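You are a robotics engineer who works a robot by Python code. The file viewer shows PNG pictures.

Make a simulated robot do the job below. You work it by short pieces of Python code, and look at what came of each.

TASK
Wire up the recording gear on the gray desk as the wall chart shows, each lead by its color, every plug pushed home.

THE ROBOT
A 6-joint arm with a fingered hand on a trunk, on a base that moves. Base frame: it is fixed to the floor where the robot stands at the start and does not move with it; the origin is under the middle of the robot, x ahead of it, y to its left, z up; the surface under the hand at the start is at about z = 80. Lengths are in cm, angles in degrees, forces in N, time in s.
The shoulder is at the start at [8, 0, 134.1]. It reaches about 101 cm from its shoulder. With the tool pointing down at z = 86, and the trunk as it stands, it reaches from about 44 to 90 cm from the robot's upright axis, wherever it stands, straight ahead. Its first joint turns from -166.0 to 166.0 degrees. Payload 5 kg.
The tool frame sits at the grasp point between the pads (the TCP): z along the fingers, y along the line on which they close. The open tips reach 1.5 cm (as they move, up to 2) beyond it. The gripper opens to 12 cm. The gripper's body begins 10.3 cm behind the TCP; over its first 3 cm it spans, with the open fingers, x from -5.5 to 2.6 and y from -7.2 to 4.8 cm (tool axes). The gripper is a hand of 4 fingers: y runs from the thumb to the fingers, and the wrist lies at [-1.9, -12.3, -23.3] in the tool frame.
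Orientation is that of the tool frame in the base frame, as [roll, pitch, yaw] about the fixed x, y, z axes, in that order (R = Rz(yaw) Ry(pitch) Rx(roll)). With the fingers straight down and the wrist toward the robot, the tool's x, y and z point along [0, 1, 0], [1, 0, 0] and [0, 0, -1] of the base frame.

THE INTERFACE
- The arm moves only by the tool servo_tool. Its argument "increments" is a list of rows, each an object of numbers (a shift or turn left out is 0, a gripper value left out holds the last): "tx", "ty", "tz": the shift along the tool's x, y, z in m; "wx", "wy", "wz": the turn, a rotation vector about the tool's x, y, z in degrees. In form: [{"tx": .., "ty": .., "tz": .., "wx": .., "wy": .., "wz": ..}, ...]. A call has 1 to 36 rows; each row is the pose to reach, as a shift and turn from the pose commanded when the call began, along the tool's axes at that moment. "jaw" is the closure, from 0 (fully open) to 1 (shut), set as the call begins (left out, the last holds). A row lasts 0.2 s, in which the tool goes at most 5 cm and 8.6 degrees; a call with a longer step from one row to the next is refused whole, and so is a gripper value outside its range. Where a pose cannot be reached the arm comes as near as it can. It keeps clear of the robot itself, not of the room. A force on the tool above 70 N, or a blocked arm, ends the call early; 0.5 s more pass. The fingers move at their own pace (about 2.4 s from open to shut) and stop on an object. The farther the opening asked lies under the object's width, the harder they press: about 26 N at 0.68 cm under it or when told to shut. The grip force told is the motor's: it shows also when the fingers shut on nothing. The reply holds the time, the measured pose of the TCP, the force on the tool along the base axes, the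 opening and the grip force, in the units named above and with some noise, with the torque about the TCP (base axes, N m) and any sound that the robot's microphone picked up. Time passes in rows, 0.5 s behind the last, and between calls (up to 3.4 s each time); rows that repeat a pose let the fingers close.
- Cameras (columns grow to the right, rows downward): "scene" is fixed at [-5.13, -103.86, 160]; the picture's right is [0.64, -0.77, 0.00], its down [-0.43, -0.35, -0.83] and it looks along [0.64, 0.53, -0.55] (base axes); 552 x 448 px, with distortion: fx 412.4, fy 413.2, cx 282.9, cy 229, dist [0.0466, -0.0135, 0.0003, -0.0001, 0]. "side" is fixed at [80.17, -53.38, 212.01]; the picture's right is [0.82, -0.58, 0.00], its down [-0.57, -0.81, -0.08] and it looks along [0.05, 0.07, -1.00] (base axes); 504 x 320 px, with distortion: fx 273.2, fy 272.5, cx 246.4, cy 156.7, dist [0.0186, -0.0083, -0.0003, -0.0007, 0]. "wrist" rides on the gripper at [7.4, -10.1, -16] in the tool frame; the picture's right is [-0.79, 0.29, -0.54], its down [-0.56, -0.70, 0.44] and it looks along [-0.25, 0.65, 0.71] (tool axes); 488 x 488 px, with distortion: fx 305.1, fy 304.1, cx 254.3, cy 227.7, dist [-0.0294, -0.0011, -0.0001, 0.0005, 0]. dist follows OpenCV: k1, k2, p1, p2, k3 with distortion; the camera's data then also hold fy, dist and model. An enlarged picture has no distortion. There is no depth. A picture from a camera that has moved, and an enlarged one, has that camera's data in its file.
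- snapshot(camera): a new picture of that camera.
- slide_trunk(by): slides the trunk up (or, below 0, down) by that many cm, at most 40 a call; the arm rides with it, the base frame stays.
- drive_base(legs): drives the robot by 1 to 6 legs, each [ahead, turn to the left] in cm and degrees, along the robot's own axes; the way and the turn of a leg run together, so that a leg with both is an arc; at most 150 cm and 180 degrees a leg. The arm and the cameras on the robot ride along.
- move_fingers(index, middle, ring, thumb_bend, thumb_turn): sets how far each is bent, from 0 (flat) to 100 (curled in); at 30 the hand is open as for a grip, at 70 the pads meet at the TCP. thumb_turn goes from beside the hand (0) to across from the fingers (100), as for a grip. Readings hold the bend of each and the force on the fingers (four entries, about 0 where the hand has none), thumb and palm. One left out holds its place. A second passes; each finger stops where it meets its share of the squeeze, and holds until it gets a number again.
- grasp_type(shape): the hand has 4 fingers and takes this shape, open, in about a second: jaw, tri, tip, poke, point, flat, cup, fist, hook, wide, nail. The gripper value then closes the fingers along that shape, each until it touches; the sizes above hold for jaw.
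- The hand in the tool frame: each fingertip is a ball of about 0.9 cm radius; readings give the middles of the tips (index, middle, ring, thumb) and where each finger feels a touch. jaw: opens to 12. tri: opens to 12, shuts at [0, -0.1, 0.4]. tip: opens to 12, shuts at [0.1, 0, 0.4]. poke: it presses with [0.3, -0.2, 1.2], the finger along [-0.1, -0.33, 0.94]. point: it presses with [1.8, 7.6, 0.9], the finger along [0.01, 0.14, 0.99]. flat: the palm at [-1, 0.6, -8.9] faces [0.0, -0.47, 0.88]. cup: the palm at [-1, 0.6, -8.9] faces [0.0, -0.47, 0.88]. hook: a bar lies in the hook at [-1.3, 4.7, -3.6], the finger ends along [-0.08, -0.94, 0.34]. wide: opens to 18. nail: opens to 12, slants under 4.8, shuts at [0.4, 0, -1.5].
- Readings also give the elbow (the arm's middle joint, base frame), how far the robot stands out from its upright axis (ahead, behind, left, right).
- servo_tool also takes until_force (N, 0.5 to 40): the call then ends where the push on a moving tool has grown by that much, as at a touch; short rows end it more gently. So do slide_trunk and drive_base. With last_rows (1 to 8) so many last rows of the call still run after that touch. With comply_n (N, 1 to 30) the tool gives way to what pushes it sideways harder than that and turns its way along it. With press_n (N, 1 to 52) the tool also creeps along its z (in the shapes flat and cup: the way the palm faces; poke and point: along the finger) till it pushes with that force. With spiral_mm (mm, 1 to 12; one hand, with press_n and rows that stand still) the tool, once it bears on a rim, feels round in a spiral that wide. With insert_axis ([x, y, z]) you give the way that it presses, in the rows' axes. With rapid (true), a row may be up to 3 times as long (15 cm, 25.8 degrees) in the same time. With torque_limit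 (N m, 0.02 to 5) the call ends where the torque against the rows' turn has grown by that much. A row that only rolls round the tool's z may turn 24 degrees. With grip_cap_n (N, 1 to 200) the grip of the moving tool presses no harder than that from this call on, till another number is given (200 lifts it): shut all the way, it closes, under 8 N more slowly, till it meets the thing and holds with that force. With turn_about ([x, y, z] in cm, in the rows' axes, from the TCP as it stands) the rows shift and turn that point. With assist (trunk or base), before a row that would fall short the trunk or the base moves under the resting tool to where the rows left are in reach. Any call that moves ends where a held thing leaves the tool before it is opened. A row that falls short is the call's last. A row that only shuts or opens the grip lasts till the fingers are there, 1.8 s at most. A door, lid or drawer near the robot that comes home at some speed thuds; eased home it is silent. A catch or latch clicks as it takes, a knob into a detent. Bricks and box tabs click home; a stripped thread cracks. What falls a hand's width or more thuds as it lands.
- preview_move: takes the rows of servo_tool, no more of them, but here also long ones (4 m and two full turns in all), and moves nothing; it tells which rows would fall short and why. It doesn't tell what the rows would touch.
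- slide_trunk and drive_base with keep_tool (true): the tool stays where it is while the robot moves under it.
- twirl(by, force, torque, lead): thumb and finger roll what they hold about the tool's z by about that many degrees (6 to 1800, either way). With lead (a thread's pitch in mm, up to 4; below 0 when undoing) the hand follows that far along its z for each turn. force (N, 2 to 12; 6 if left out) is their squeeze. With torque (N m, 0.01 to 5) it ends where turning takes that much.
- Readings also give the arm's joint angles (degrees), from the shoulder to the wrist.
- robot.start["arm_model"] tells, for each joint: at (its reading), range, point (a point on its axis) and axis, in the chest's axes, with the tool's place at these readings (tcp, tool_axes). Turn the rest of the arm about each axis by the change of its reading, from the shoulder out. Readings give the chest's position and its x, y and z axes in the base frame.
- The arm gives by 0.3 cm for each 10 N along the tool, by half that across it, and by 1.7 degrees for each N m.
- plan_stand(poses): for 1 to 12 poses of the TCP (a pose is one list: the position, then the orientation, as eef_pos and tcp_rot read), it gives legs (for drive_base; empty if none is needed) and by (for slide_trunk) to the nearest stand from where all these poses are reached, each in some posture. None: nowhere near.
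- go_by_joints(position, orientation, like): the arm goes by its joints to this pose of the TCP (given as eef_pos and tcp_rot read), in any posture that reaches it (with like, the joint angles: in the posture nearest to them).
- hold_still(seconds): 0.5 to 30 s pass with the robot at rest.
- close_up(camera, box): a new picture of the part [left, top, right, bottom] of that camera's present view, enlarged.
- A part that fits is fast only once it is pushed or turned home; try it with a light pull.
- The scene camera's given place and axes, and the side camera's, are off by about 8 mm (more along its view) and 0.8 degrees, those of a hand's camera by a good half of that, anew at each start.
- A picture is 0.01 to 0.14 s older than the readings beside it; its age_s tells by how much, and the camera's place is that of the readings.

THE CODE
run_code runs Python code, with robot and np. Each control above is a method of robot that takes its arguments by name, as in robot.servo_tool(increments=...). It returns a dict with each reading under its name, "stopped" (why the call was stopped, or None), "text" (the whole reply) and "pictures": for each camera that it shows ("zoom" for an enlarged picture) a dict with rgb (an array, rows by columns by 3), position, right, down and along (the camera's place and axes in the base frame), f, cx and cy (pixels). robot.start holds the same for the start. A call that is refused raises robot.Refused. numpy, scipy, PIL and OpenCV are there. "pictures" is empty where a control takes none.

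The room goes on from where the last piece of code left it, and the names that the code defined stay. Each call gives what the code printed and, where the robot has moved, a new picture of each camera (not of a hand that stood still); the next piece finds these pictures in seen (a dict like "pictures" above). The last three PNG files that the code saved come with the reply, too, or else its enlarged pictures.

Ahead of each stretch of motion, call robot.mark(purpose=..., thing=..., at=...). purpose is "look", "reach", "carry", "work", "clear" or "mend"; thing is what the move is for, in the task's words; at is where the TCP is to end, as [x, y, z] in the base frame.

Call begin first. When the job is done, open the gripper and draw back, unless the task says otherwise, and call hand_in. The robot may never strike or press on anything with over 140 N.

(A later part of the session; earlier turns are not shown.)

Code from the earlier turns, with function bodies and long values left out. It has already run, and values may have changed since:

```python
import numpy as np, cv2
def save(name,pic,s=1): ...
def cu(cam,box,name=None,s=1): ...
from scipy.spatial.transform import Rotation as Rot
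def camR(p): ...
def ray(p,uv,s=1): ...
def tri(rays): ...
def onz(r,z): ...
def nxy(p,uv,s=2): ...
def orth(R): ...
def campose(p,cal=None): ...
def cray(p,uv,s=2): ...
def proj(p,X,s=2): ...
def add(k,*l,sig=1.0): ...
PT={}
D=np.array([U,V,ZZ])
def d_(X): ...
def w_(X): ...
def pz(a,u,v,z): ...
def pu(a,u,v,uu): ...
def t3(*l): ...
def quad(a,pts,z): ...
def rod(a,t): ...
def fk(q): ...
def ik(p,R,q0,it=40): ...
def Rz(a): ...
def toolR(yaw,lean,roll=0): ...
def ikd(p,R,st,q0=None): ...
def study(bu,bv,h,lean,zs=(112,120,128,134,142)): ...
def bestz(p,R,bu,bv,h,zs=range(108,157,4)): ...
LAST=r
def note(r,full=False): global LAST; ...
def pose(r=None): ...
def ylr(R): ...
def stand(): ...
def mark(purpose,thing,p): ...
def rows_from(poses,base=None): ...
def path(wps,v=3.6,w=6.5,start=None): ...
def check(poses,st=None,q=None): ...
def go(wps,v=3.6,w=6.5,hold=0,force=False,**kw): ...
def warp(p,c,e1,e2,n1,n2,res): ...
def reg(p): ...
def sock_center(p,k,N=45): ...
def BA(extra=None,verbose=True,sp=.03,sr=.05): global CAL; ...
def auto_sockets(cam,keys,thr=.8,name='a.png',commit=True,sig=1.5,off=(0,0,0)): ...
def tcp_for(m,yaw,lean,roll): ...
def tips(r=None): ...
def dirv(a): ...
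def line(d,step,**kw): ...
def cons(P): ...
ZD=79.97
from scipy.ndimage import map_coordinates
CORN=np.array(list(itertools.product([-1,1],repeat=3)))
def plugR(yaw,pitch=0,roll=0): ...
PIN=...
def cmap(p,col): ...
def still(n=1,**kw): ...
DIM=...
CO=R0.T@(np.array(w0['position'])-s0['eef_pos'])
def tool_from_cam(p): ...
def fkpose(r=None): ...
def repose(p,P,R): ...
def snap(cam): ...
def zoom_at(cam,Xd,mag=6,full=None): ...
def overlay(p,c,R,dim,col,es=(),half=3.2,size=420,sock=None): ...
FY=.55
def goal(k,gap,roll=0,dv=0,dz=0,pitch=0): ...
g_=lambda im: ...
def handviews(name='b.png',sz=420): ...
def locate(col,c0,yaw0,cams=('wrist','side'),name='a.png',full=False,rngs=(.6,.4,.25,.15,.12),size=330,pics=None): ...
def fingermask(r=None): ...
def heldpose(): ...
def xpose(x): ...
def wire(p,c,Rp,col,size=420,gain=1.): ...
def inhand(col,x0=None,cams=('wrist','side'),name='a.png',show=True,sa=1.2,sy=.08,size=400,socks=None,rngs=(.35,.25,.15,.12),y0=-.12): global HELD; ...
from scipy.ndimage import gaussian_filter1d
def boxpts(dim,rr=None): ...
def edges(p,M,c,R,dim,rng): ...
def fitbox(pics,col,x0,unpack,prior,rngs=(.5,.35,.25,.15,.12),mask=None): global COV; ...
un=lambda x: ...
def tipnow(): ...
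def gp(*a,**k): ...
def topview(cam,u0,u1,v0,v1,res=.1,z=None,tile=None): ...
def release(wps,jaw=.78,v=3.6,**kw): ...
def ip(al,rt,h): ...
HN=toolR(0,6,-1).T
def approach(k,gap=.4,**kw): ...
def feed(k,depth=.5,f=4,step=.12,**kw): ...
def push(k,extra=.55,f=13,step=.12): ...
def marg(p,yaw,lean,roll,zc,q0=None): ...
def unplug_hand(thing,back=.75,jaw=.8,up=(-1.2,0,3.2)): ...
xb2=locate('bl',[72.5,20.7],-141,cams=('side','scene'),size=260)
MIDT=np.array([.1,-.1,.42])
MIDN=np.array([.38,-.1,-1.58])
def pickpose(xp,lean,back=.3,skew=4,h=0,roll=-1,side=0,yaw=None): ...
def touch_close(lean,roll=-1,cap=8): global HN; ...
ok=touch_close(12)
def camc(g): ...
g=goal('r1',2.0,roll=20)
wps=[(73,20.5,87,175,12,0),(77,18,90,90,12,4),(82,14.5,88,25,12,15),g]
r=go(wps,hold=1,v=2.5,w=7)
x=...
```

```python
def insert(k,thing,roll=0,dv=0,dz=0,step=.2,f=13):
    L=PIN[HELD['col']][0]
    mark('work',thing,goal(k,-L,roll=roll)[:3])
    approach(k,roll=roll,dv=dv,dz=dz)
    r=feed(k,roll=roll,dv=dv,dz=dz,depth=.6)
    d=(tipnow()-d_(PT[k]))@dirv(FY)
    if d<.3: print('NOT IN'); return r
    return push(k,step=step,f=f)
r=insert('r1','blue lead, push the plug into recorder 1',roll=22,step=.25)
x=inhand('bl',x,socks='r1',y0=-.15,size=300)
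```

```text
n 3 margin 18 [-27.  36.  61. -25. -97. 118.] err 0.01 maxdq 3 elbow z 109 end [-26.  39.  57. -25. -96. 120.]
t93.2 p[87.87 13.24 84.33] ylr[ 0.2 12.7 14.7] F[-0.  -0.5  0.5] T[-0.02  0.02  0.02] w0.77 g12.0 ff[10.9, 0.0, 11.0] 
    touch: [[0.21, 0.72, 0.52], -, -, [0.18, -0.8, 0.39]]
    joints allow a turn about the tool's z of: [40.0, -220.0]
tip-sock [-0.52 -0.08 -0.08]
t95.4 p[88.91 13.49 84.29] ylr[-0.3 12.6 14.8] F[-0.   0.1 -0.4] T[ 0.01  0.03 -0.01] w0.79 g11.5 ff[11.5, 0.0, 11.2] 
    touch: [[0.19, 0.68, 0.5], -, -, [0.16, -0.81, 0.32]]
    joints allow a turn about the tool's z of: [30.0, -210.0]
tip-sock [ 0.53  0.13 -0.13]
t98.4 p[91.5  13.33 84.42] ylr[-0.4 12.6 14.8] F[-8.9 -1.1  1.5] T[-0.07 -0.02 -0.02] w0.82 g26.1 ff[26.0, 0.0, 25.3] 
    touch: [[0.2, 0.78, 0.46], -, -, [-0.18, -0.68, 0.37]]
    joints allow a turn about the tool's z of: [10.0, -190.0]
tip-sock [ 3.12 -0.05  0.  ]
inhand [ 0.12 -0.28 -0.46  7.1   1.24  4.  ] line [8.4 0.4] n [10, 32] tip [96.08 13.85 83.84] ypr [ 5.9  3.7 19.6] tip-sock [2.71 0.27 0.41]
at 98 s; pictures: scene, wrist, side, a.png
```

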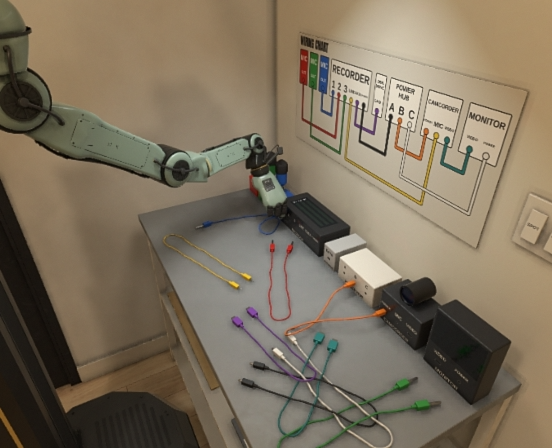

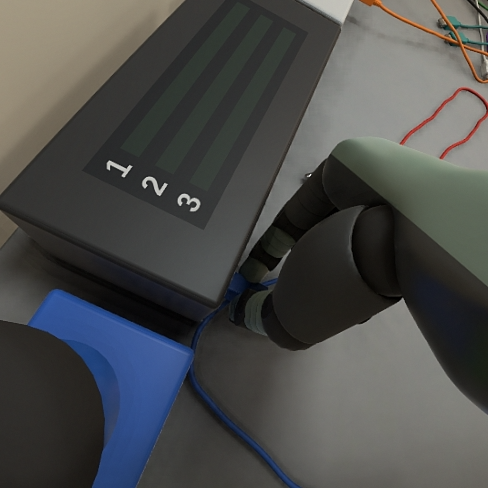

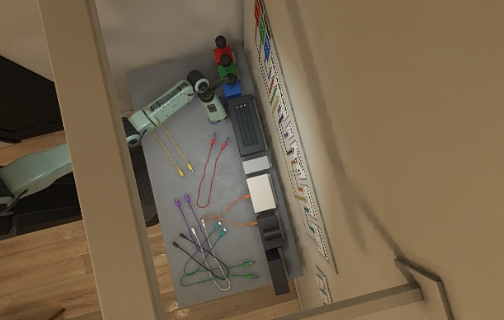

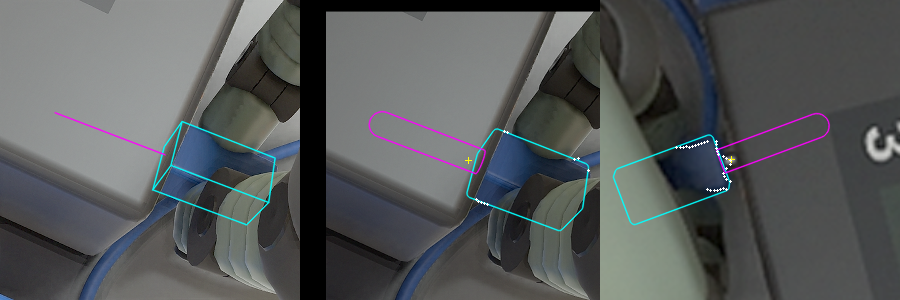

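```python
r=line(dirv(FY)*.7,.14,until_force=11); print(r['fingertips'])
x=inhand('bl',x,socks='r1',y0=-.15,size=300)
```

```text
t99.9 p[91.93 13.44 84.54] ylr[-0.6 12.4 14.7] F[-17.   -1.5   1.6] T[-0.    0.01 -0.13] w0.81 g26.2 ff[26.3, 0.0, 25.8] 
    touch: [[0.19, 0.81, 0.54], -, -, [-0.33, -0.74, 0.33]]
    joints allow a turn about the tool's z of: [10.0, -190.0]
    heard: snap
[[0.13, 1.26, 0.5], [-1.06, -0.25, -6.98], [-3.32, -0.5, -7.77], [-0.29, -1.47, 0.32]]
inhand [ 0.07 -0.42 -0.49  8.33  5.3   2.4 ] line [9.3 0.9] n [7, 27] tip [96.32 13.81 84.17] ypr [ 5.9  7.7 18. ] tip-sock [2.95 0.23 0.74]
at 100 s; pictures: scene, wrist, side, a.png
```

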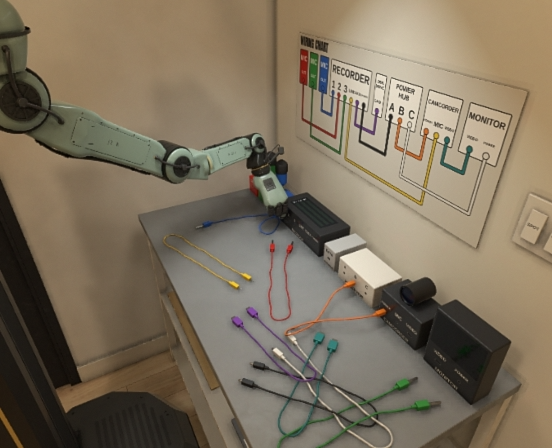

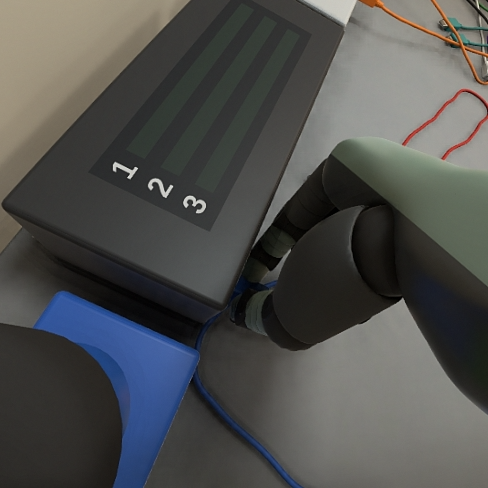

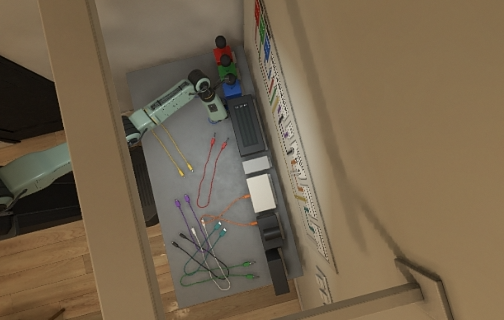

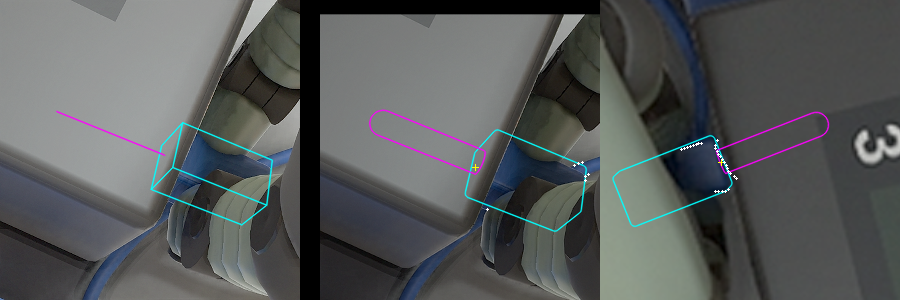

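```python
save('b.png',np.hstack([topview('side',58,95,5,43,.08),topview('scene',58,95,5,43,.08)]))
```

```text
at 100 s; pictures: b.png
```

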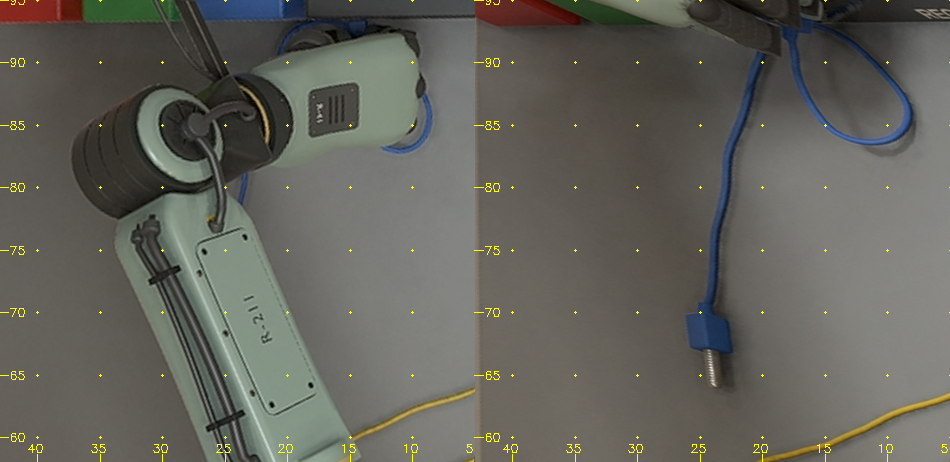

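```python
xb1=locate('bl',[68.2,24.2],185,cams=('scene',),size=260)
def letgo(thing,back=.7,jaw=.78,up=(-1.5,0,3.2)):
    mark('clear',thing,pose()[0]+np.array(up))
    r=line(-dirv(FY)*back,.35)
    P,R=pose(); y=ylr(R); return release([tuple(P+up)+tuple(y)],jaw=jaw,v=1.7)
letgo('blue lead, first plug',back=1.0,jaw=.77)
g=pickpose(xb1,10,h=.6,skew=2)
mark('reach','blue lead, second plug',np.array(g[:3])-[0,0,.6])
r=go([(80,17,90,70,11,5),(g[0]+1,g[1]-1,g[2]+3,g[3]-20,10,-1),g],w=7.8,v=4.2)
ok=touch_close(10); print(ok)
```

```text
bl [ 68.25  24.05 188.05] [95]
t100.8 p[91.77 13.42 84.4 ] ylr[-0.6 12.8 14.9] F[ 0.1  0.7 -1.6] T[ 0.02  0.01 -0.11] w0.81 g25.7 ff[25.6, 0.0, 25.5] 
    touch: [[0.23, 0.83, 0.54], -, -, [-0.21, -0.64, 0.28]]
    joints allow a turn about the tool's z of: [10.0, -190.0]
n 6 margin 17 [-26.  42.  55. -25. -98. 119.] err 0.00 maxdq 4 elbow z 112 end [-26.  42.  55. -25. -98. 119.]
t103.4 p[90.04 13.55 87.56] ylr[-0.4 12.8 14.7] F[-0.4  0.1 -0.2] T[ 0.01 -0.01  0.01] w3.03 g0.0 ff[0.1, 0.0, 0.0] 
    joints allow a turn about the tool's z of: [30.0, -210.0]
n 27 margin 17 [-27.  36.  68. -27. -98. 103.] err 0.00 maxdq 8 elbow z 100 end [-22.  25.  72.  39. -94. -67.]
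t109.1 p[68.92 24.26 82.22] ylr[-174.3   10.2   -1.2] F[ 0.4 -0.  -0.1] T[-0.01 -0.03 -0.01] w3.00 g0.1 ff[0.1, 0.0, 0.0] 
    joints allow a turn about the tool's z of: [170.0, -50.0]
t110.5 p[68.89 24.25 81.54] ylr[-174.3   10.2   -1.1] F[-0.  -0.2  0.8] T[-0.05 -0.01  0.01] w3.02 g0.1 ff[0.1, 0.1, 0.6] STOP:stopped in row 5: the force on the tool changed by as much as was asked; the commanded pose now lies on the row's line, as far along as the tool got
    touch: [-, -, -, [-0.71, -2.61, 1.35]]
    joints allow a turn about the tool's z of: [170.0, -50.0]
    stopped in row 5: the force on the tool changed by as much as was asked; the commanded pose now lies on the row's line, as far along as the tool got
tips [68.43 26.52 81.1 ] [69.02 21.89 81.19]
t113.1 p[68.81 24.14 81.5 ] ylr[-174.3   10.2   -1.1] F[-0.8 -0.4  3.5] T[-0.08 -0.03 -0.03] w1.24 g7.7 ff[7.4, 0.1, 9.7] 
    mean force: [-0.45, -0.02, 3.52]
    touch: [[0.23, 0.65, 0.47], -, -, [-0.13, -1.0, 0.59]]
    joints allow a turn about the tool's z of: [190.0, -50.0]
True
at 113 s; pictures: scene, wrist, side, a.png
```

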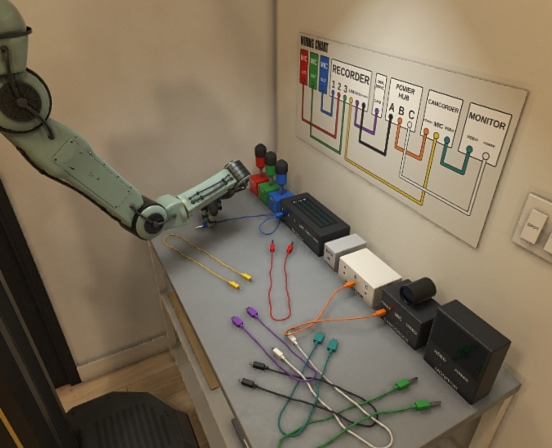

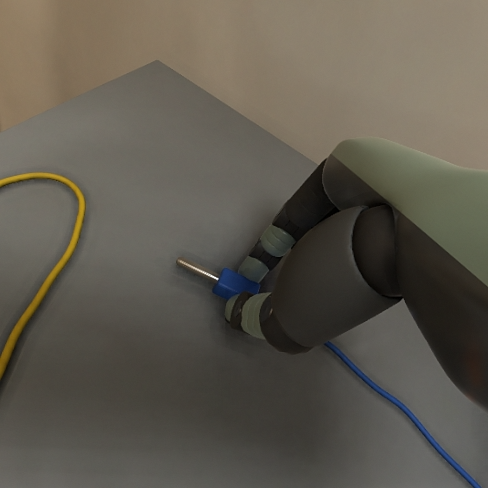

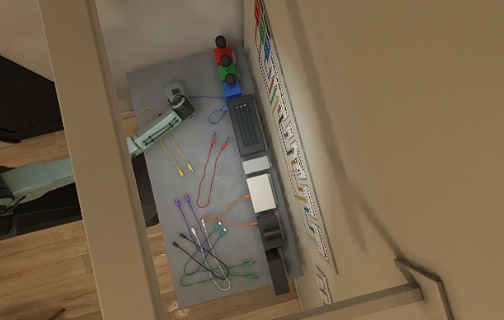

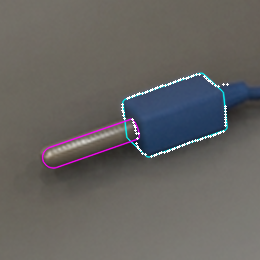

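```python
def lift_wp(h=2.6):
    P,R=pose(); y=ylr(R); return (P[0],P[1],P[2]+h,y[0],y[1],y[2])
x=inhand('bl',[.3,-.1,-.5,0,0,0],cams=('wrist',),y0=-.15,show=False)
g=goal('mB',2.0,roll=22); gf=goal('mB',-4.0,roll=22); print(np.round(g,2),camc(gf)); check([(np.array(gf[:3]),toolR(*gf[3:]))],q=np.array([-28,50,35,-20,-85,130.]))
mark('carry','blue lead, second plug to the blue microphone',g[:3])
l=lift_wp(); l=l[:3]+(l[3]%360,)+l[4:]
r=go([l,(73,25,89,120,10,3),(80,23,89,40,10,12),g],hold=1,v=2.6,w=7.5,grip_cap_n=200); print(r['fingertips'])
if not r['stopped']: x=inhand('bl',x,socks='mB',y0=-.15,cams=('wrist','side','scene'),size=300)
```

```text
inhand [ 0.58 -0.16 -0.33  2.38 -4.97  6.34] line [6.3 3.8] n [53] tip [63.71 23.44 80.44] ypr [-171.9   -4.8    6.2] 
[86.08 21.53 84.05 -1.99 14.28 14.86] (array([ 95.4,  26.8, 103.5]), array([ 84.7,  28.1, 108.6]))
n 1 margin 1 [-31.  65.   3. -26. -73. 139.] err 1.62 maxdq 32 elbow z 125 end [-31.  65.   3. -26. -73. 139.]
n 30 margin 15 [ -35.   33.   74.  -26. -100.   97.] err 0.01 maxdq 9 elbow z 101 end [-34.  44.  46. -25. -94. 132.]
t119.5 p[86.1  21.49 84.01] ylr[-1.7 14.3 14.9] F[-0.2  0.   0.2] T[ 0.01 -0.02 -0.05] w1.00 g11.8 ff[11.7, 0.0, 11.7] 
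    touch: [[0.3, 0.72, 0.59], -, -, [0.18, -0.86, 0.39]]
    joints allow a turn about the tool's z of: [20.0, -230.0]
[[0.28, 1.28, 0.5], [-1.14, -0.2, -6.95], [-3.25, -0.52, -7.91], [0.12, -1.57, 0.32]]
inhand [ 0.63 -0.11 -0.31  2.91 -7.24 -1.83] line [3.8 2. ] n [52, 65, 2] tip [91.42 21.82 83.27] ypr [ 1.9 -2.  13.9] tip-sock [-1.87  0.07 -0.16]
at 120 s; pictures: scene, wrist, side, a.png
```

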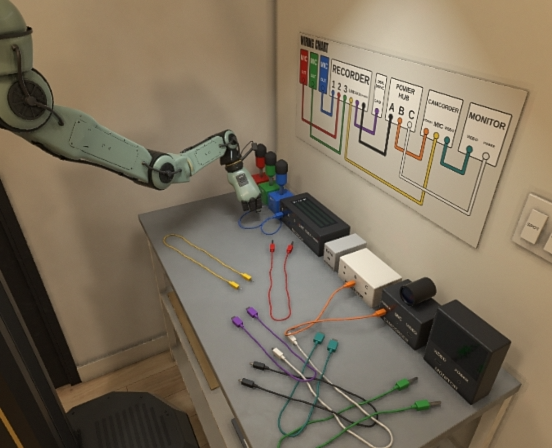

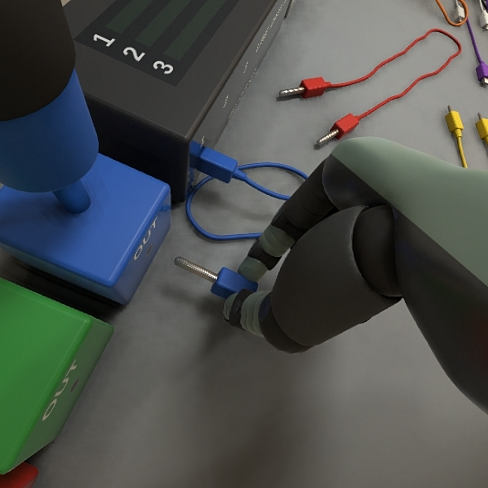

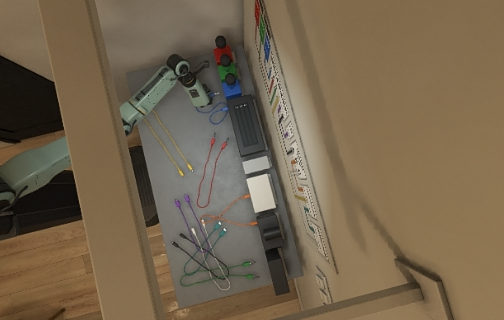

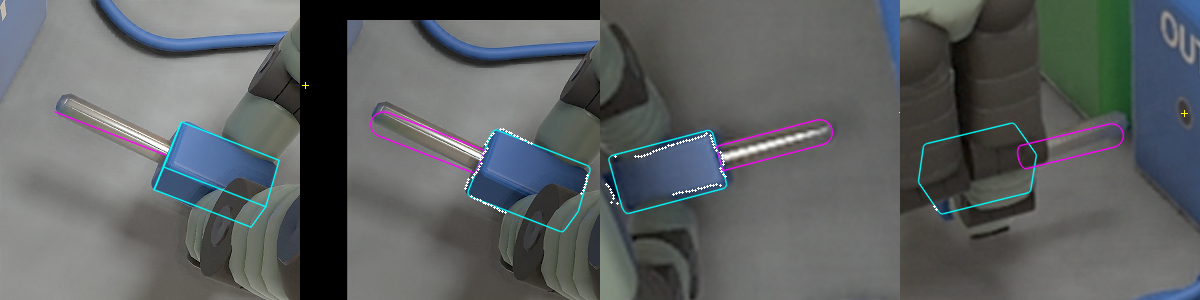

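```python
r=note(robot.slide_trunk(by=-8,keep_tool=True)); print(np.round(stand(),1))
def pinline(p,c,R,col,rng=.45,span=(.15,.88)):
    L,w,h=PIN[col]; f0=DIM[col][0]/2; sc=p['f']/((w_(c)-p['position'])@p['along'])
    A,B=proj(p,np.array([c+R[:,0]*(f0+L*span[0]),c+R[:,0]*(f0+L*span[1])])@D,1); e=(B-A)/np.linalg.norm(B-A); n=np.array([e[1],-e[0]])
    if w==h: hw=w/2*sc
    else:
        q=proj(p,(c+(CORN[4:]*[0,w/2,h/2]+[f0+L*.5,0,0])@R.T)@D,1)@n; hw=(q.max()-q.min())/2
    if 'lg' not in p: p['lg']=np.sqrt(p['rgb'].astype(np.float32)+4)
    res=.01*sc; N=int((rng*sc*2+hw)/res)+12; s=np.arange(-N,N+1)*res; t=np.linspace(0,1,30); Q=A+t[:,None,None]*(B-A)+s[None,:,None]*n
    I=np.stack([map_coordinates(p['lg'][...,ch],[Q[...,1],Q[...,0]],order=1,mode='nearest') for ch in range(3)],-1)
    G=gaussian_filter1d(I,max(1.5,.7/res),axis=1,order=1); G=np.tanh(G/(3*np.median(np.abs(G))+1e-4)/2)
    k=int(rng/.01); k2=int(min(rng,.08*L+.05)/.01); H=int(round(hw/res)); best=(-1,0,0)
    for d in range(-k2,k2+1,1):
        idx=N+np.round(d*(t-.5)*2).astype(int)[:,None]+np.arange(-k-H,k+H+1)[None]; m=np.linalg.norm(G[np.arange(30)[:,None],np.clip(idx,0,2*N)].mean(0),axis=1)
        sco=np.sqrt(m[:-2*H]*m[2*H:]); j=sco.argmax()
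        if sco[j]>best[0]: best=(sco[j],j-k-d,j-k+d)
    return best[0],n,A+best[1]*res*n,B+best[2]*res*n,sc,span
def inhand(col,x0=None,cams=('wrist','side'),name='a.png',show=True,sa=2.,sy=.08,size=330,socks=None,rngs=(.35,.25,.15,.12),y0=-.15,pin=('wrist','side'),body=None,spans={},flat=False,tipat={}):
    P,R=pose(); a,b=tips(); m=(a+b)/2; Rn=R@HN; dim=DIM[col]; n=Rn.T@(b-a); n/=np.linalg.norm(n)
    un=lambda x:(m+Rn@x[:3],Rn@plugR(*x[3:]),dim)
    x0=np.array([.3,-.12,-.55,0,0,0]) if x0 is None else np.array(x0,float)
    x0[3]=-np.degrees(n[0]); x0[5]=np.degrees(n[2]); PL=[]
    def pr(x):
        Q=plugR(*x[3:]); r=[(x[0]-x0[0])/1,(x[:3]@n-y0)/sy,(x[2]+.55)/.2,np.degrees(Q[:,0]@n)/sa,x[4]/(.5 if flat else 5),np.degrees(Q[:,2]@n)/(1.5*sa)]
        c,Rp,_=un(x)
        for p,(s_,nn,A,B,sc,sp) in PL:
            uv=proj(p,np.array([c+Rp[:,0]*(dim[0]/2+PIN[col][0]*t) for t in sp])@D,1); sg=.008 if p['cam']=='wrist' else .015
            r+=[(uv[0]-A)@nn/sc/sg,(uv[1]-B)@nn/sc/sg]
        return r
    pics=[zoom_at(c,m+Rn@[1.2+PIN[col][0]*.2,0,-.5],4 if c=='wrist' else 6) for c in cams]
    bp=[p for p in pics if p['cam'] in (body or ('wrist','side'))]
    mk=fingermask(); x,E=fitbox(bp,col,x0,un,pr,mask=mk,rngs=rngs)
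    if pin:
        for p in pics:
            if p['cam'] in pin:
                l=pinline(p,*un(x)[:2],col,rng=.35 if PIN[col][0]>2 else .2,span=spans.get(p['cam'],(.15,.85) if p['cam']!='scene' else (.5,.9)))
                if l[0]>.3: PL.append((p,l))
                else: print('no pin',p['cam'],round(l[0],2))
        x,E=fitbox(bp,col,x,un,pr,mask=mk,rngs=(.25,.15,.12))
    c,Rp,_=un(x); tip=c+Rp[:,0]*(dim[0]/2+PIN[col][0]); e=Rot.from_matrix(Rp).as_euler('ZYX',degrees=True)*[1,-1,1]
    print('inhand',x.round(2),'line',x0[[3,5]].round(1),'n',[len(k) for k in E],'ypr',e.round(1),'' if not socks else 'tip-sock %s'%(tip-d_(PT[socks])).round(2),'pinres',np.round(pr(x)[6:],1))
    global HELD; HELD=dict(col=col,c=R.T@(c-P),R=R.T@Rp,x=x,pics=pics)
    if show:
        ims=[]
        for p in pics:
            es=[(0,0,0,0,q) for pp,l in PL if pp is p for q in l[2:4]]+[e for pp,ee in zip(bp,E) if pp is p for e in ee[::2]]
            ims.append(overlay(p,c,Rp,dim,col,es,size=size,sock=socks,half=2.7))
        save(name,np.hstack(ims))
    return x
x=inhand('bl',[.5,-.15,-.45,0,0,0],socks='mB',cams=('wrist','side','scene'),pin=('wrist','side','scene'),size=380)
```

```text
t121.5 p[86.09 21.54 83.97] ylr[-1.6 14.3 14.9] F[ 0.4 -0.4 -0.8] T[-0.   -0.02 -0.02] w1.06 g11.4 ff[11.4, 0.1, 11.4] 
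    touch: [[0.22, 0.7, 0.49], -, -, [0.13, -0.81, 0.4]]
[ 17.1  -8.6   0.4 131.4]
inhand [ 0.7   0.03 -0.15  0.06 -3.56  4.23] line [2.4 2.3] n [52, 59] ypr [-1.7  0.7 20.2] tip-sock [-1.84 -0.07  0.2 ] pinres [  1.4   6.7 -12.9 -16.1   8.    6.6]
at 121 s; pictures: scene, wrist, side, a.png
```

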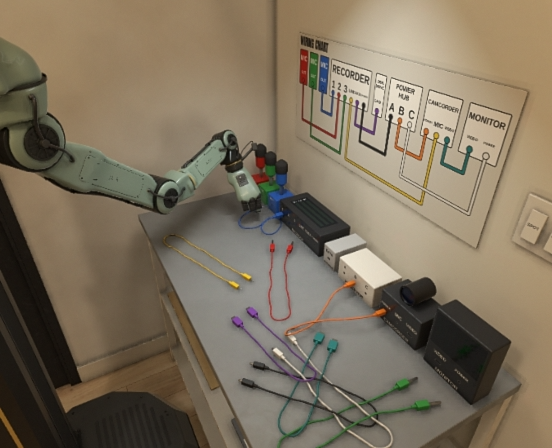

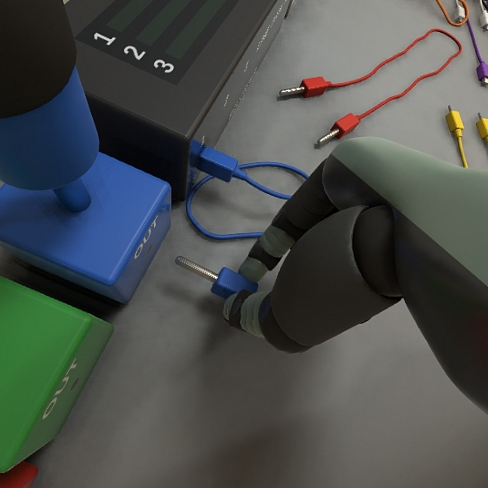

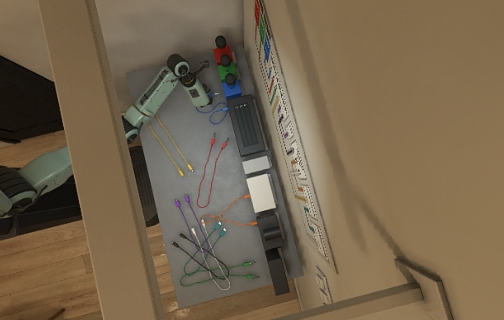

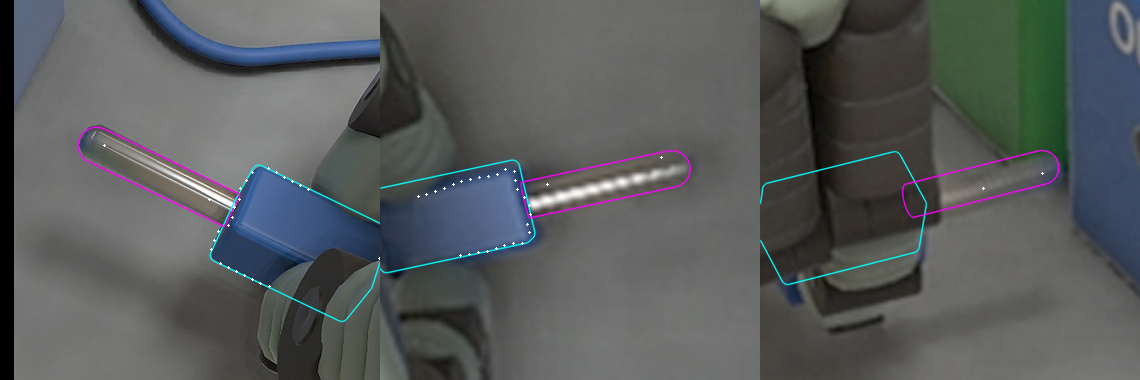

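```python
x=inhand('bl',[.55,-.15,-.4,0,-2,0],socks='mB',cams=('wrist','side','scene'),pin=('wrist','scene'),body=('wrist',),size=380)
```

```text
inhand [ 0.66 -0.16 -0.49  1.65  0.74  5.31] line [2.4 2.3] n [50] ypr [-1.3  5.3 21.2] tip-sock [-1.88 -0.13  0.16] pinres [-1.3  0.3  1.4 -1.1]
at 121 s; pictures: a.png
```

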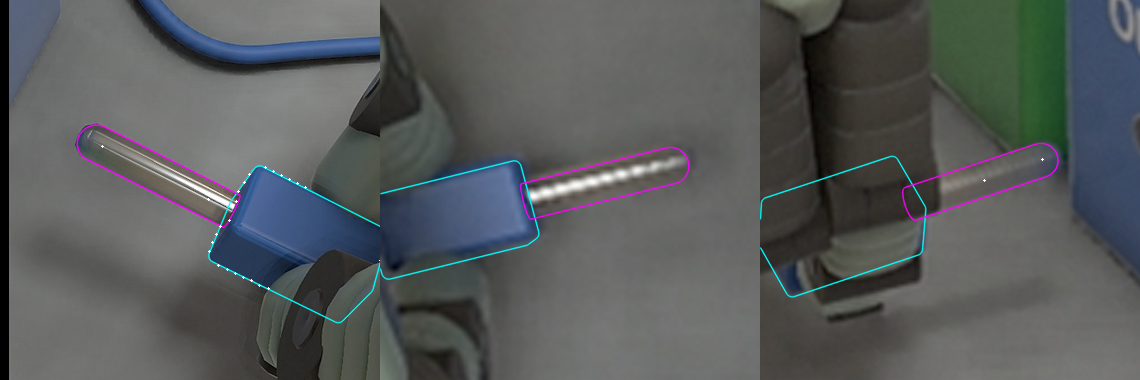

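```python
import inspect
auto_sockets('wrist',['mB','mG'],name='b.png',commit=False); auto_sockets('scene',['mB'],name='c.png',commit=False)
def push(k,extra=None,f=None,step=.12):
    col=HELD['col']; jack=PIN[col][0]>2; extra=extra or (1.25 if jack else .7); f=f or (19 if jack else 15)
    d=PIN[col][0]-(tipnow()-d_(PT[k]))@dirv(FY)
    r=line(dirv(FY)*(d+extra),step,until_force=f); print('tip-sock',(tipnow()-d_(PT[k])).round(2)); return r
def insert(k,thing,roll=0,dv=0,dz=0,step=.2,f=None,extra=None):
    L=PIN[HELD['col']][0]
    mark('work',thing,goal(k,-L,roll=roll)[:3])
    approach(k,roll=roll,dv=dv,dz=dz)
    r=feed(k,roll=roll,dv=dv,dz=dz,depth=.6)
    d=(tipnow()-d_(PT[k]))@dirv(FY)
    if d<.3: print('NOT IN'); return r
    return push(k,step=step,f=f,extra=extra)
gf=goal('mB',-4.2,roll=24); print(camc(gf)); check([(np.array(gf[:3]),toolR(*gf[3:]))],q=np.array([-28,50,35,-20,-85,130.]))
```

```text
mB [-0.09 -0.23] 0.79; mG [ 0.04 -0.16] 0.87; 
mB [ 0.01 -0.01] 0.92; 
(array([ 97.2,  25.9, 103.6]), array([ 86.9,  26.4, 109.7]))
n 1 margin 22 [-29.  60.  30. -20. -93. 124.] err 0.00 maxdq 10 elbow z 114 end [-29.  60.  30. -20. -93. 124.]
at 121 s; pictures: b.png, c.png
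```

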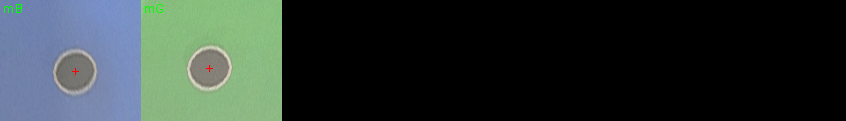

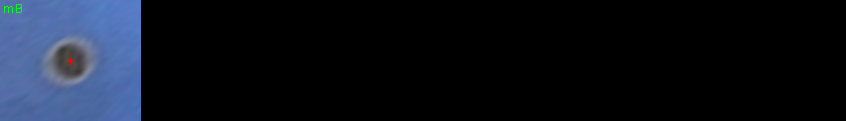

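```python
r=insert('mB','blue lead, push the plug into the blue microphone',roll=24,step=.25)
save('a.png',topview('side',62,95,-18,30,.08))
```

```text
n 5 margin 9 [ -34.   44.   59.  -26. -106.  125.] err 0.00 maxdq 2 elbow z 105 end [ -31.   48.   53.  -21. -105.  122.]
t122.9 p[87.59 21.45 84.25] ylr[-1.6  8.9 17.6] F[0.4 0.1 0.8] T[ 0.01 -0.01  0.03] w1.06 g12.0 ff[11.3, 0.1, 11.3] 
    touch: [[0.17, 0.68, 0.6], -, -, [0.07, -0.85, 0.47]]
    joints allow a turn about the tool's z of: [30.0, -220.0]
tip-sock [-0.44 -0.04 -0.02]
t124.9 p[88.74 21.62 84.32] ylr[-0.7  8.6 17.7] F[-0.1 -0.5 -0.7] T[-0.01  0.01 -0.01] w1.05 g11.8 ff[11.0, 0.0, 10.7] 
    touch: [[0.19, 0.72, 0.44], -, -, [0.09, -0.77, 0.42]]
    joints allow a turn about the tool's z of: [20.0, -210.0]
tip-sock [0.7  0.2  0.02]
t128.6 p[91.25 21.52 84.16] ylr[-1.2  7.8 17.8] F[-5.8  0.4  0.5] T[-0.02  0.02 -0.07] w0.91 g26.5 ff[24.1, 0.0, 24.7] STOP:stopped in row 15: the force on the tool changed by as much as was asked; the commanded pose now lies on the row's line, as far along as the tool got
    touch: [[0.24, 0.73, 0.49], -, -, [-0.21, -0.75, 0.25]]
    joints allow a turn about the tool's z of: [0.0, -200.0]
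    heard: snap
    stopped in row 15: the force on the tool changed by as much as was asked; the commanded pose now lies on the row's line, as far along as the tool got
tip-sock [ 3.2   0.09 -0.21]
at 129 s; pictures: scene, wrist, side, a.png
```

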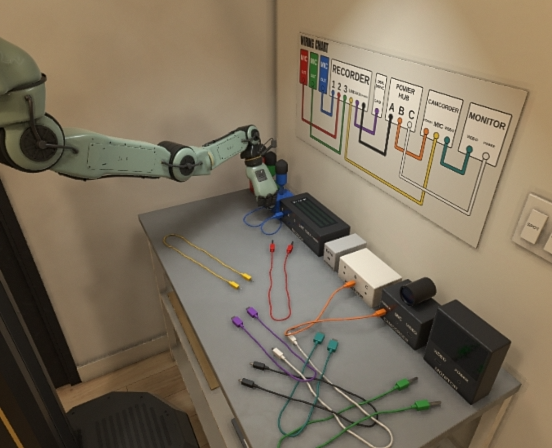

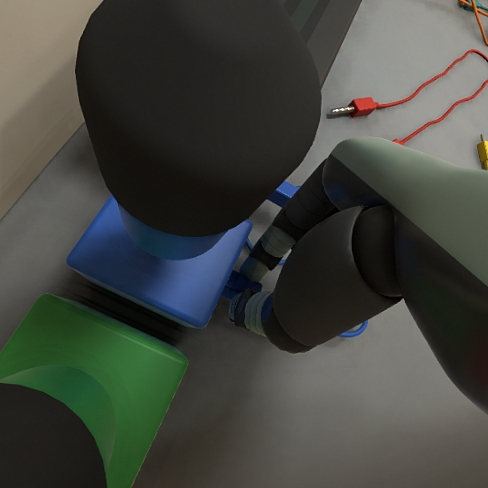

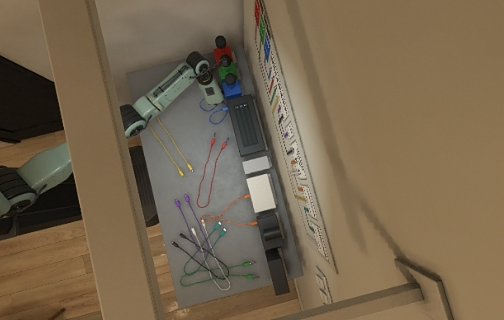

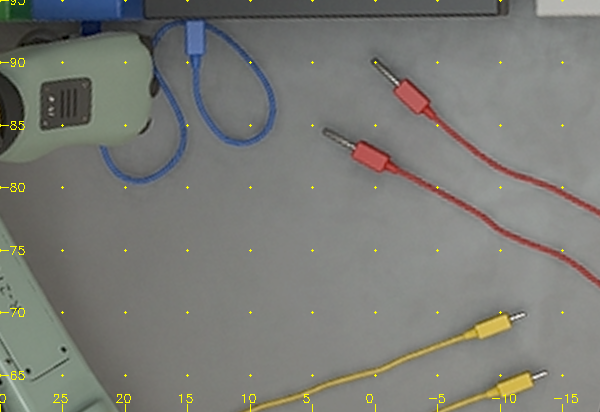

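```python
import re
def inhand(col,x0=None,cams=('wrist','side'),name='a.png',show=True,sa=2.,sy=.08,size=330,socks=None,rngs=(.35,.25,.15,.12),y0=-.15,pin=('wrist',),body=None,spans={},sp=2.5,z0=-.55):
    P,R=pose(); a,b=tips(); m=(a+b)/2; Rn=R@HN; dim=DIM[col]; n=Rn.T@(b-a); n/=np.linalg.norm(n)
    un=lambda x:(m+Rn@x[:3],Rn@plugR(*x[3:]),dim)
    x0=np.array([.3,-.12,z0,0,0,0]) if x0 is None else np.array(x0,float)
    x0[3]=-np.degrees(n[0]); x0[5]=np.degrees(n[2]); PL=[]
    def pr(x):
        Q=plugR(*x[3:]); r=[(x[0]-x0[0])/1,(x[:3]@n-y0)/sy,(x[2]-z0)/.12,np.degrees(Q[:,0]@n)/sa,x[4]/sp,np.degrees(Q[:,2]@n)/(1.5*sa)]
        c,Rp,_=un(x)
        for p,(s_,nn,A,B,sc,spn) in PL:
            uv=proj(p,np.array([c+Rp[:,0]*(dim[0]/2+PIN[col][0]*t) for t in spn])@D,1); sg=.01 if p['cam']=='wrist' else .02
            r+=[(uv[0]-A)@nn/sc/sg,(uv[1]-B)@nn/sc/sg]
        return r
    pics=[zoom_at(c,m+Rn@[1.2+PIN[col][0]*.2,0,-.5],4 if c=='wrist' else 6) for c in cams]
    bp=[p for p in pics if p['cam'] in (body or ('wrist','side'))]
    mk=fingermask(); x,E=fitbox(bp,col,x0,un,pr,mask=mk,rngs=rngs)
    if pin:
        for p in pics:
            if p['cam'] in pin:
                l=pinline(p,*un(x)[:2],col,rng=.35 if PIN[col][0]>2 else .15,span=spans.get(p['cam'],(.15,.8) if p['cam']!='scene' else (.55,.9)))
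                if l[0]>.3: PL.append((p,l))
                else: print('no pin',p['cam'],round(l[0],2))
        x,E=fitbox(bp,col,x,un,pr,mask=mk,rngs=(.25,.15,.12))
    c,Rp,_=un(x); tip=c+Rp[:,0]*(dim[0]/2+PIN[col][0]); e=Rot.from_matrix(Rp).as_euler('ZYX',degrees=True)*[1,-1,1]
    print('inhand',x.round(2),'line',x0[[3,5]].round(1),'n',[len(k) for k in E],'ypr',e.round(1),'' if not socks else 'tip-sock %s'%(tip-d_(PT[socks])).round(2),'pinres',np.round(pr(x)[6:],1))
    global HELD; HELD=dict(col=col,c=R.T@(c-P),R=R.T@Rp,x=x,pics=pics)
    if show:
        ims=[]
        for p in pics:
            es=[(0,0,0,0,q) for pp,l in PL if pp is p for q in l[2:4]]+[e for pp,ee in zip(bp,E) if pp is p for e in ee[::2]]
            ims.append(overlay(p,c,Rp,dim,col,es,size=size,sock=socks,half=2.7))
        save(name,np.hstack(ims))
    return x
def note(r,full=False):
    global LAST; LAST=r
    p,R=pose()
    s='t%.0f p%s ylr%s F%s w%.1f g%.0f'%(r['time_s'],p.round(2),ylr(R).round(1),(D@np.array(r['ft_force'])).round(1),r['gripper_width'],r['gripper_force'])
    if r['stopped']: s+=' STOP:'+('force' if 'as much as was asked' in str(r['stopped']) else str(r['stopped']))
    known=('time_s','eef_pos','tcp_rot','ft_force','wrist_torque','gripper_','shape','bend','finger forces','fingertips','joint angles','elbow','trunk','robot x','stands','chest','joints allow','mean force','stopped in')
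    for l in r['text'].split('\n'):
        if full or not l.startswith(known): s+=' | '+l
    print(s); return r
xr2=locate('red',[87.2,-3.0],47,cams=('side','scene'),size=220,name='b.png')
letgo('blue lead, second plug',back=.45,jaw=.77)
g=pickpose(xr2,10,h=.6,skew=2)
mark('reach','red lead, first plug',np.array(g[:3])-[0,0,.6])
r=go([(87,10,89,15,9,8),(g[0]-.3,g[1],g[2]+2.8,g[3]-3,10,-1),g],w=7.8,v=4.2)
ok=touch_close(10); assert ok
x=inhand('red',cams=('wrist',),show=False,sp=.3)
g=goal('r2',2.0,roll=18); print(camc(goal('r2',-4,roll=18)))
mark('carry','red lead, first plug to recorder 2',g[:3])
r=go([lift_wp(3),(85.5,4,86.5,15,10,10),g],hold=1,v=2.4,w=7,grip_cap_n=200)
if not r['stopped']: x=inhand('red',x,socks='r2',cams=('wrist','side','scene'),pin=('wrist','scene'),body=('wrist',))
```

```text
red [87.26 -3.   47.1 ] [81, 83]
t130 p[91.02 21.62 84.17] ylr[-1.2  8.4 17.5] F[-0.7 -0.4  0.2] w0.9 g26 | touch: [[0.54, 0.83, 0.52], -, -, [0.15, -0.76, 0.37]]
n 6 margin 10 [ -30.   53.   49.  -21. -105.  121.] err 0.00 maxdq 4 elbow z 110 end [ -30.   53.   49.  -21. -105.  121.]
t132 p[89.56 21.52 87.64] ylr[-1.1  8.5 17.5] F[-0.7 -0.8  0. ] w3.0 g0
n 10 margin 3 [ -27.   43.   70.  -29. -112.  102.] err 0.00 maxdq 10 elbow z 94 end [-11.  19.  95. -26. -84.  55.]
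t135 p[86.8  -3.53 81.59] ylr[45.5  9.9 -1. ] F[-0.3  1.   0.1] w3.0 g0
t136 p[86.83 -3.5  81.62] ylr[45.5 10.1 -0.9] F[-0.1 -0.7  1.5] w2.6 g0 STOP:force | touch: [-, -, -, [-0.84, -2.59, 1.45]]
tips [88.59 -5.01 81.18] [85.15 -1.74 81.15]
t138 p[86.94 -3.46 81.51] ylr[45.5 10.1 -0.9] F[-0.9 -0.   3.2] w1.1 g8 | touch: [[0.15, 0.67, 0.41], -, -, [-0.22, -1.12, 0.74]]
inhand [ 0.58 -0.05 -0.49  6.49 -0.01 -4.72] line [4.1 1.2] n [45] ypr [51.9  0.1 -4.6]  pinres [-4.4  1.2]
(array([ 98. ,  11.5, 103.7]), array([ 87.9,  12.4, 110. ]))
n 13 margin 2 [ -20.   36.   78.  -22. -113.  106.] err 0.01 maxdq 7 elbow z 94 end [ -20.   37.   74.  -18. -112.  114.]
t141 p[86.36  8.95 84.09] ylr[-6.8  7.4 21.4] F[-0.3 -1.  -0.9] w0.8 g26 | touch: [[0.23, 0.75, 0.49], -, -, [-0.03, -0.76, 0.38]]
inhand [ 0.51 -0.07 -0.43  4.24 -1.14  4.07] line [6.  0.3] n [40] ypr [-1.5 -1.8 26.6] tip-sock [-1.98 -0.15 -0.26] pinres [-1.   0.1 -1.   1. ]
at 141 s; pictures: scene, wrist, side, b.png, a.png
```

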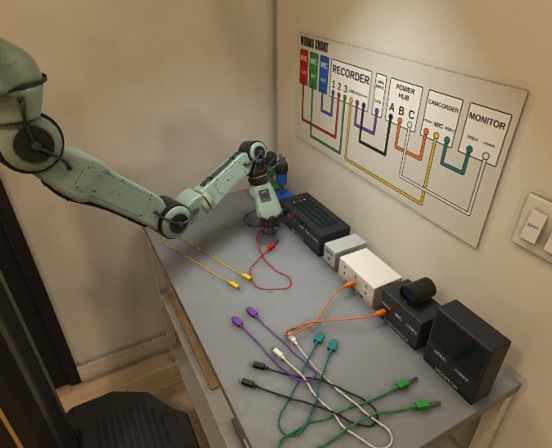

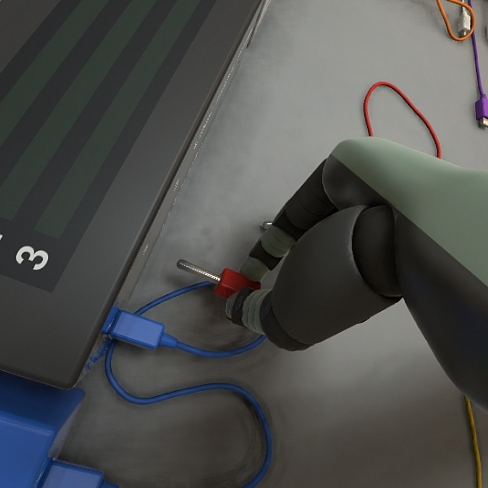

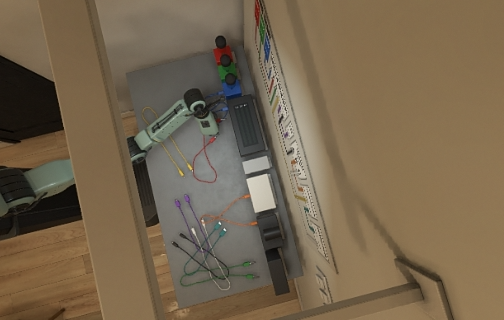

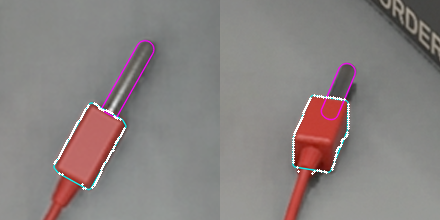

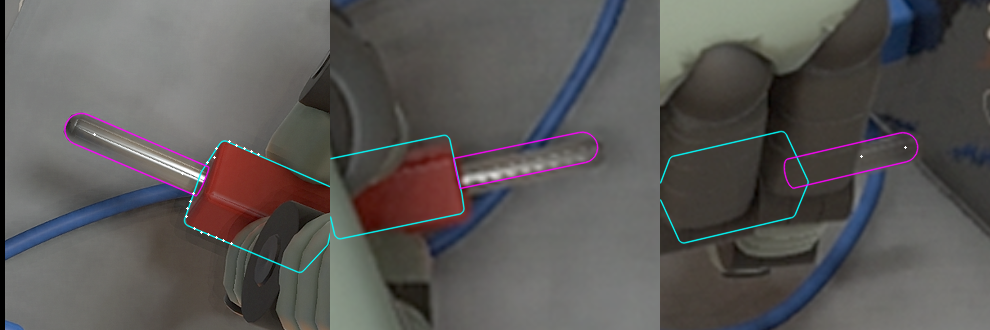

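```python
r=insert('r2','red lead, push the plug into recorder 2',roll=22,dv=.05,step=.25)
save('a.png',np.hstack([topview('side',62,95,-25,15,.08),topview('scene',62,95,-25,15,.08)]))
```

```text
n 3 margin 3 [ -20.   37.   73.  -19. -112.  114.] err 0.01 maxdq 3 elbow z 101 end [ -22.   39.   70.  -23. -109.  113.]
t142 p[88.11  9.02 84.41] ylr[-3.6 10.  17.3] F[-0.1 -0.8 -0.1] w0.8 g26 | touch: [[0.26, 0.84, 0.57], -, -, [0.15, -0.69, 0.43]]
tip-sock [-0.2   0.07  0.23]
t144 p[88.7   8.97 84.11] ylr[-4.1  9.7 16.8] F[-0.2  0.5  0.7] w0.8 g26 | touch: [[0.08, 0.75, 0.37], -, -, [0.11, -0.67, 0.41]]
tip-sock [ 0.39 -0.02 -0.09]
t147 p[91.78  8.91 84.17] ylr[-4.7  9.  16.7] F[-3.5  1.   1.8] w0.8 g26 STOP:force | touch: [[0.11, 0.75, 0.44], -, -, [-0.47, -0.57, 0.35]] | heard: snap
tip-sock [ 3.46 -0.12 -0.1 ]
at 147 s; pictures: scene, wrist, side, a.png
```

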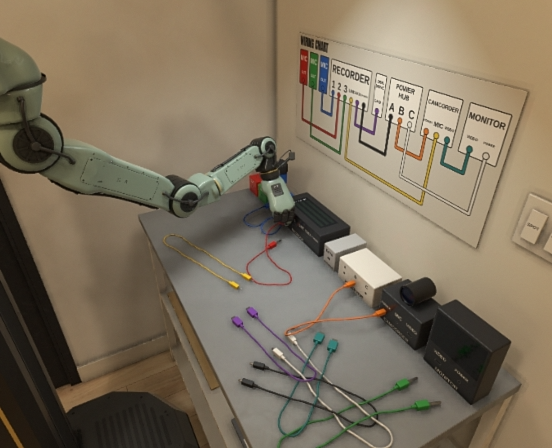

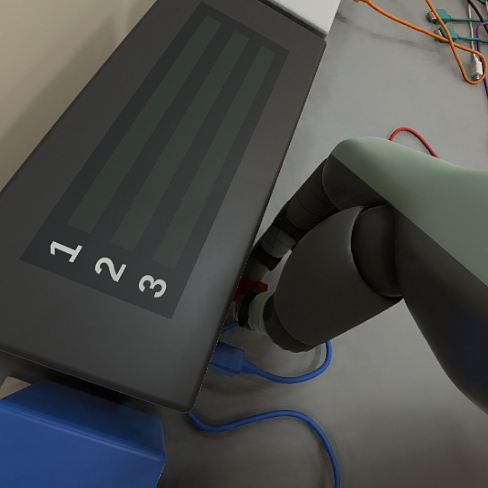

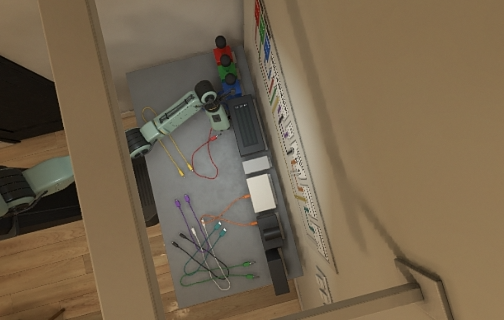

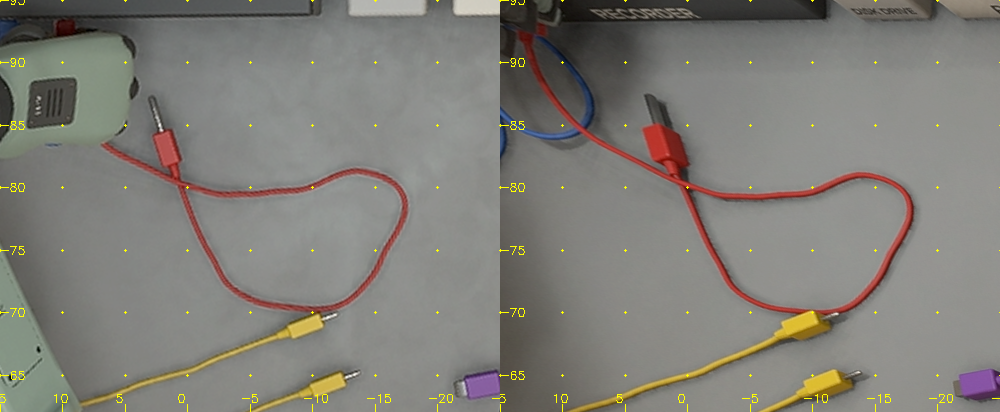

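```python
xr1=locate('red',[83,1.6],16,cams=('side','scene'),size=220,name='b.png')
letgo('red lead, first plug',back=.35,jaw=.81)
g1=pickpose(xr1,13,h=.9,skew=2,back=-.55,side=-.25); g2=pickpose(xr1,13,h=.3,skew=2,back=-.5,side=-.25); g3=pickpose(xr1,13,h=.25,skew=2,back=.15,side=-.15)
mark('reach','red lead, second plug',np.array(g3[:3]))
r=go([(85,3,87,g1[3]-2,12,3),(g1[0],g1[1],g1[2]+1.8)+g1[3:],g1,g2,g3],w=7.8,v=3)
ok=touch_close(13); assert ok
x=inhand('red',cams=('wrist',),sp=.3)
```

```text
red [83.14  1.54 17.88] [81, 93]
t148 p[91.67  9.02 84.23] ylr[-4.1  9.8 17.1] F[-0.6  2.9  1.9] w0.8 g26 | touch: [[0.21, 0.83, 0.47], -, -, [-0.42, -0.59, 0.27]]
n 6 margin 5 [ -21.   43.   67.  -23. -110.  112.] err 0.00 maxdq 3 elbow z 104 end [ -21.   43.   67.  -23. -110.  112.]
t150 p[90.08  8.76 87.26] ylr[-3.9  9.7 16.9] F[-0.1 -0.5  0.7] w2.4 g0
n 8 margin 4 [ -21.   39.   74.  -27. -111.  104.] err 0.00 maxdq 7 elbow z 95 end [ -22.   21.   90.  -40. -101.   90.]
t152 p[82.83  1.25 81.72] ylr[15.8 13.1 -1.1] F[ 0.1 -0.7  0.4] w2.1 g0
t153 p[82.86  1.34 81.66] ylr[15.8 12.9 -1.1] F[1.3 0.1 1.6] w2.2 g0 STOP:force | touch: [-, -, -, [-0.82, -2.26, 1.31]]
tips [83.61 -0.61 81.27] [82.33  3.37 81.37]
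t156 p[82.78  1.38 81.57] ylr[15.8 12.9 -1.1] F[-0.1  0.4  2.4] w0.6 g8 | touch: [[0.17, 0.64, 0.7], -, -, [0.03, -0.86, 0.45]]
inhand [ 0.28  0.03 -0.73  1.02  0.    2.97] line [3.9 2.2] n [18] ypr [16.8 -0.1  2.9]  pinres [-0.2  0.1]
at 156 s; pictures: scene, wrist, side, b.png, a.png
```

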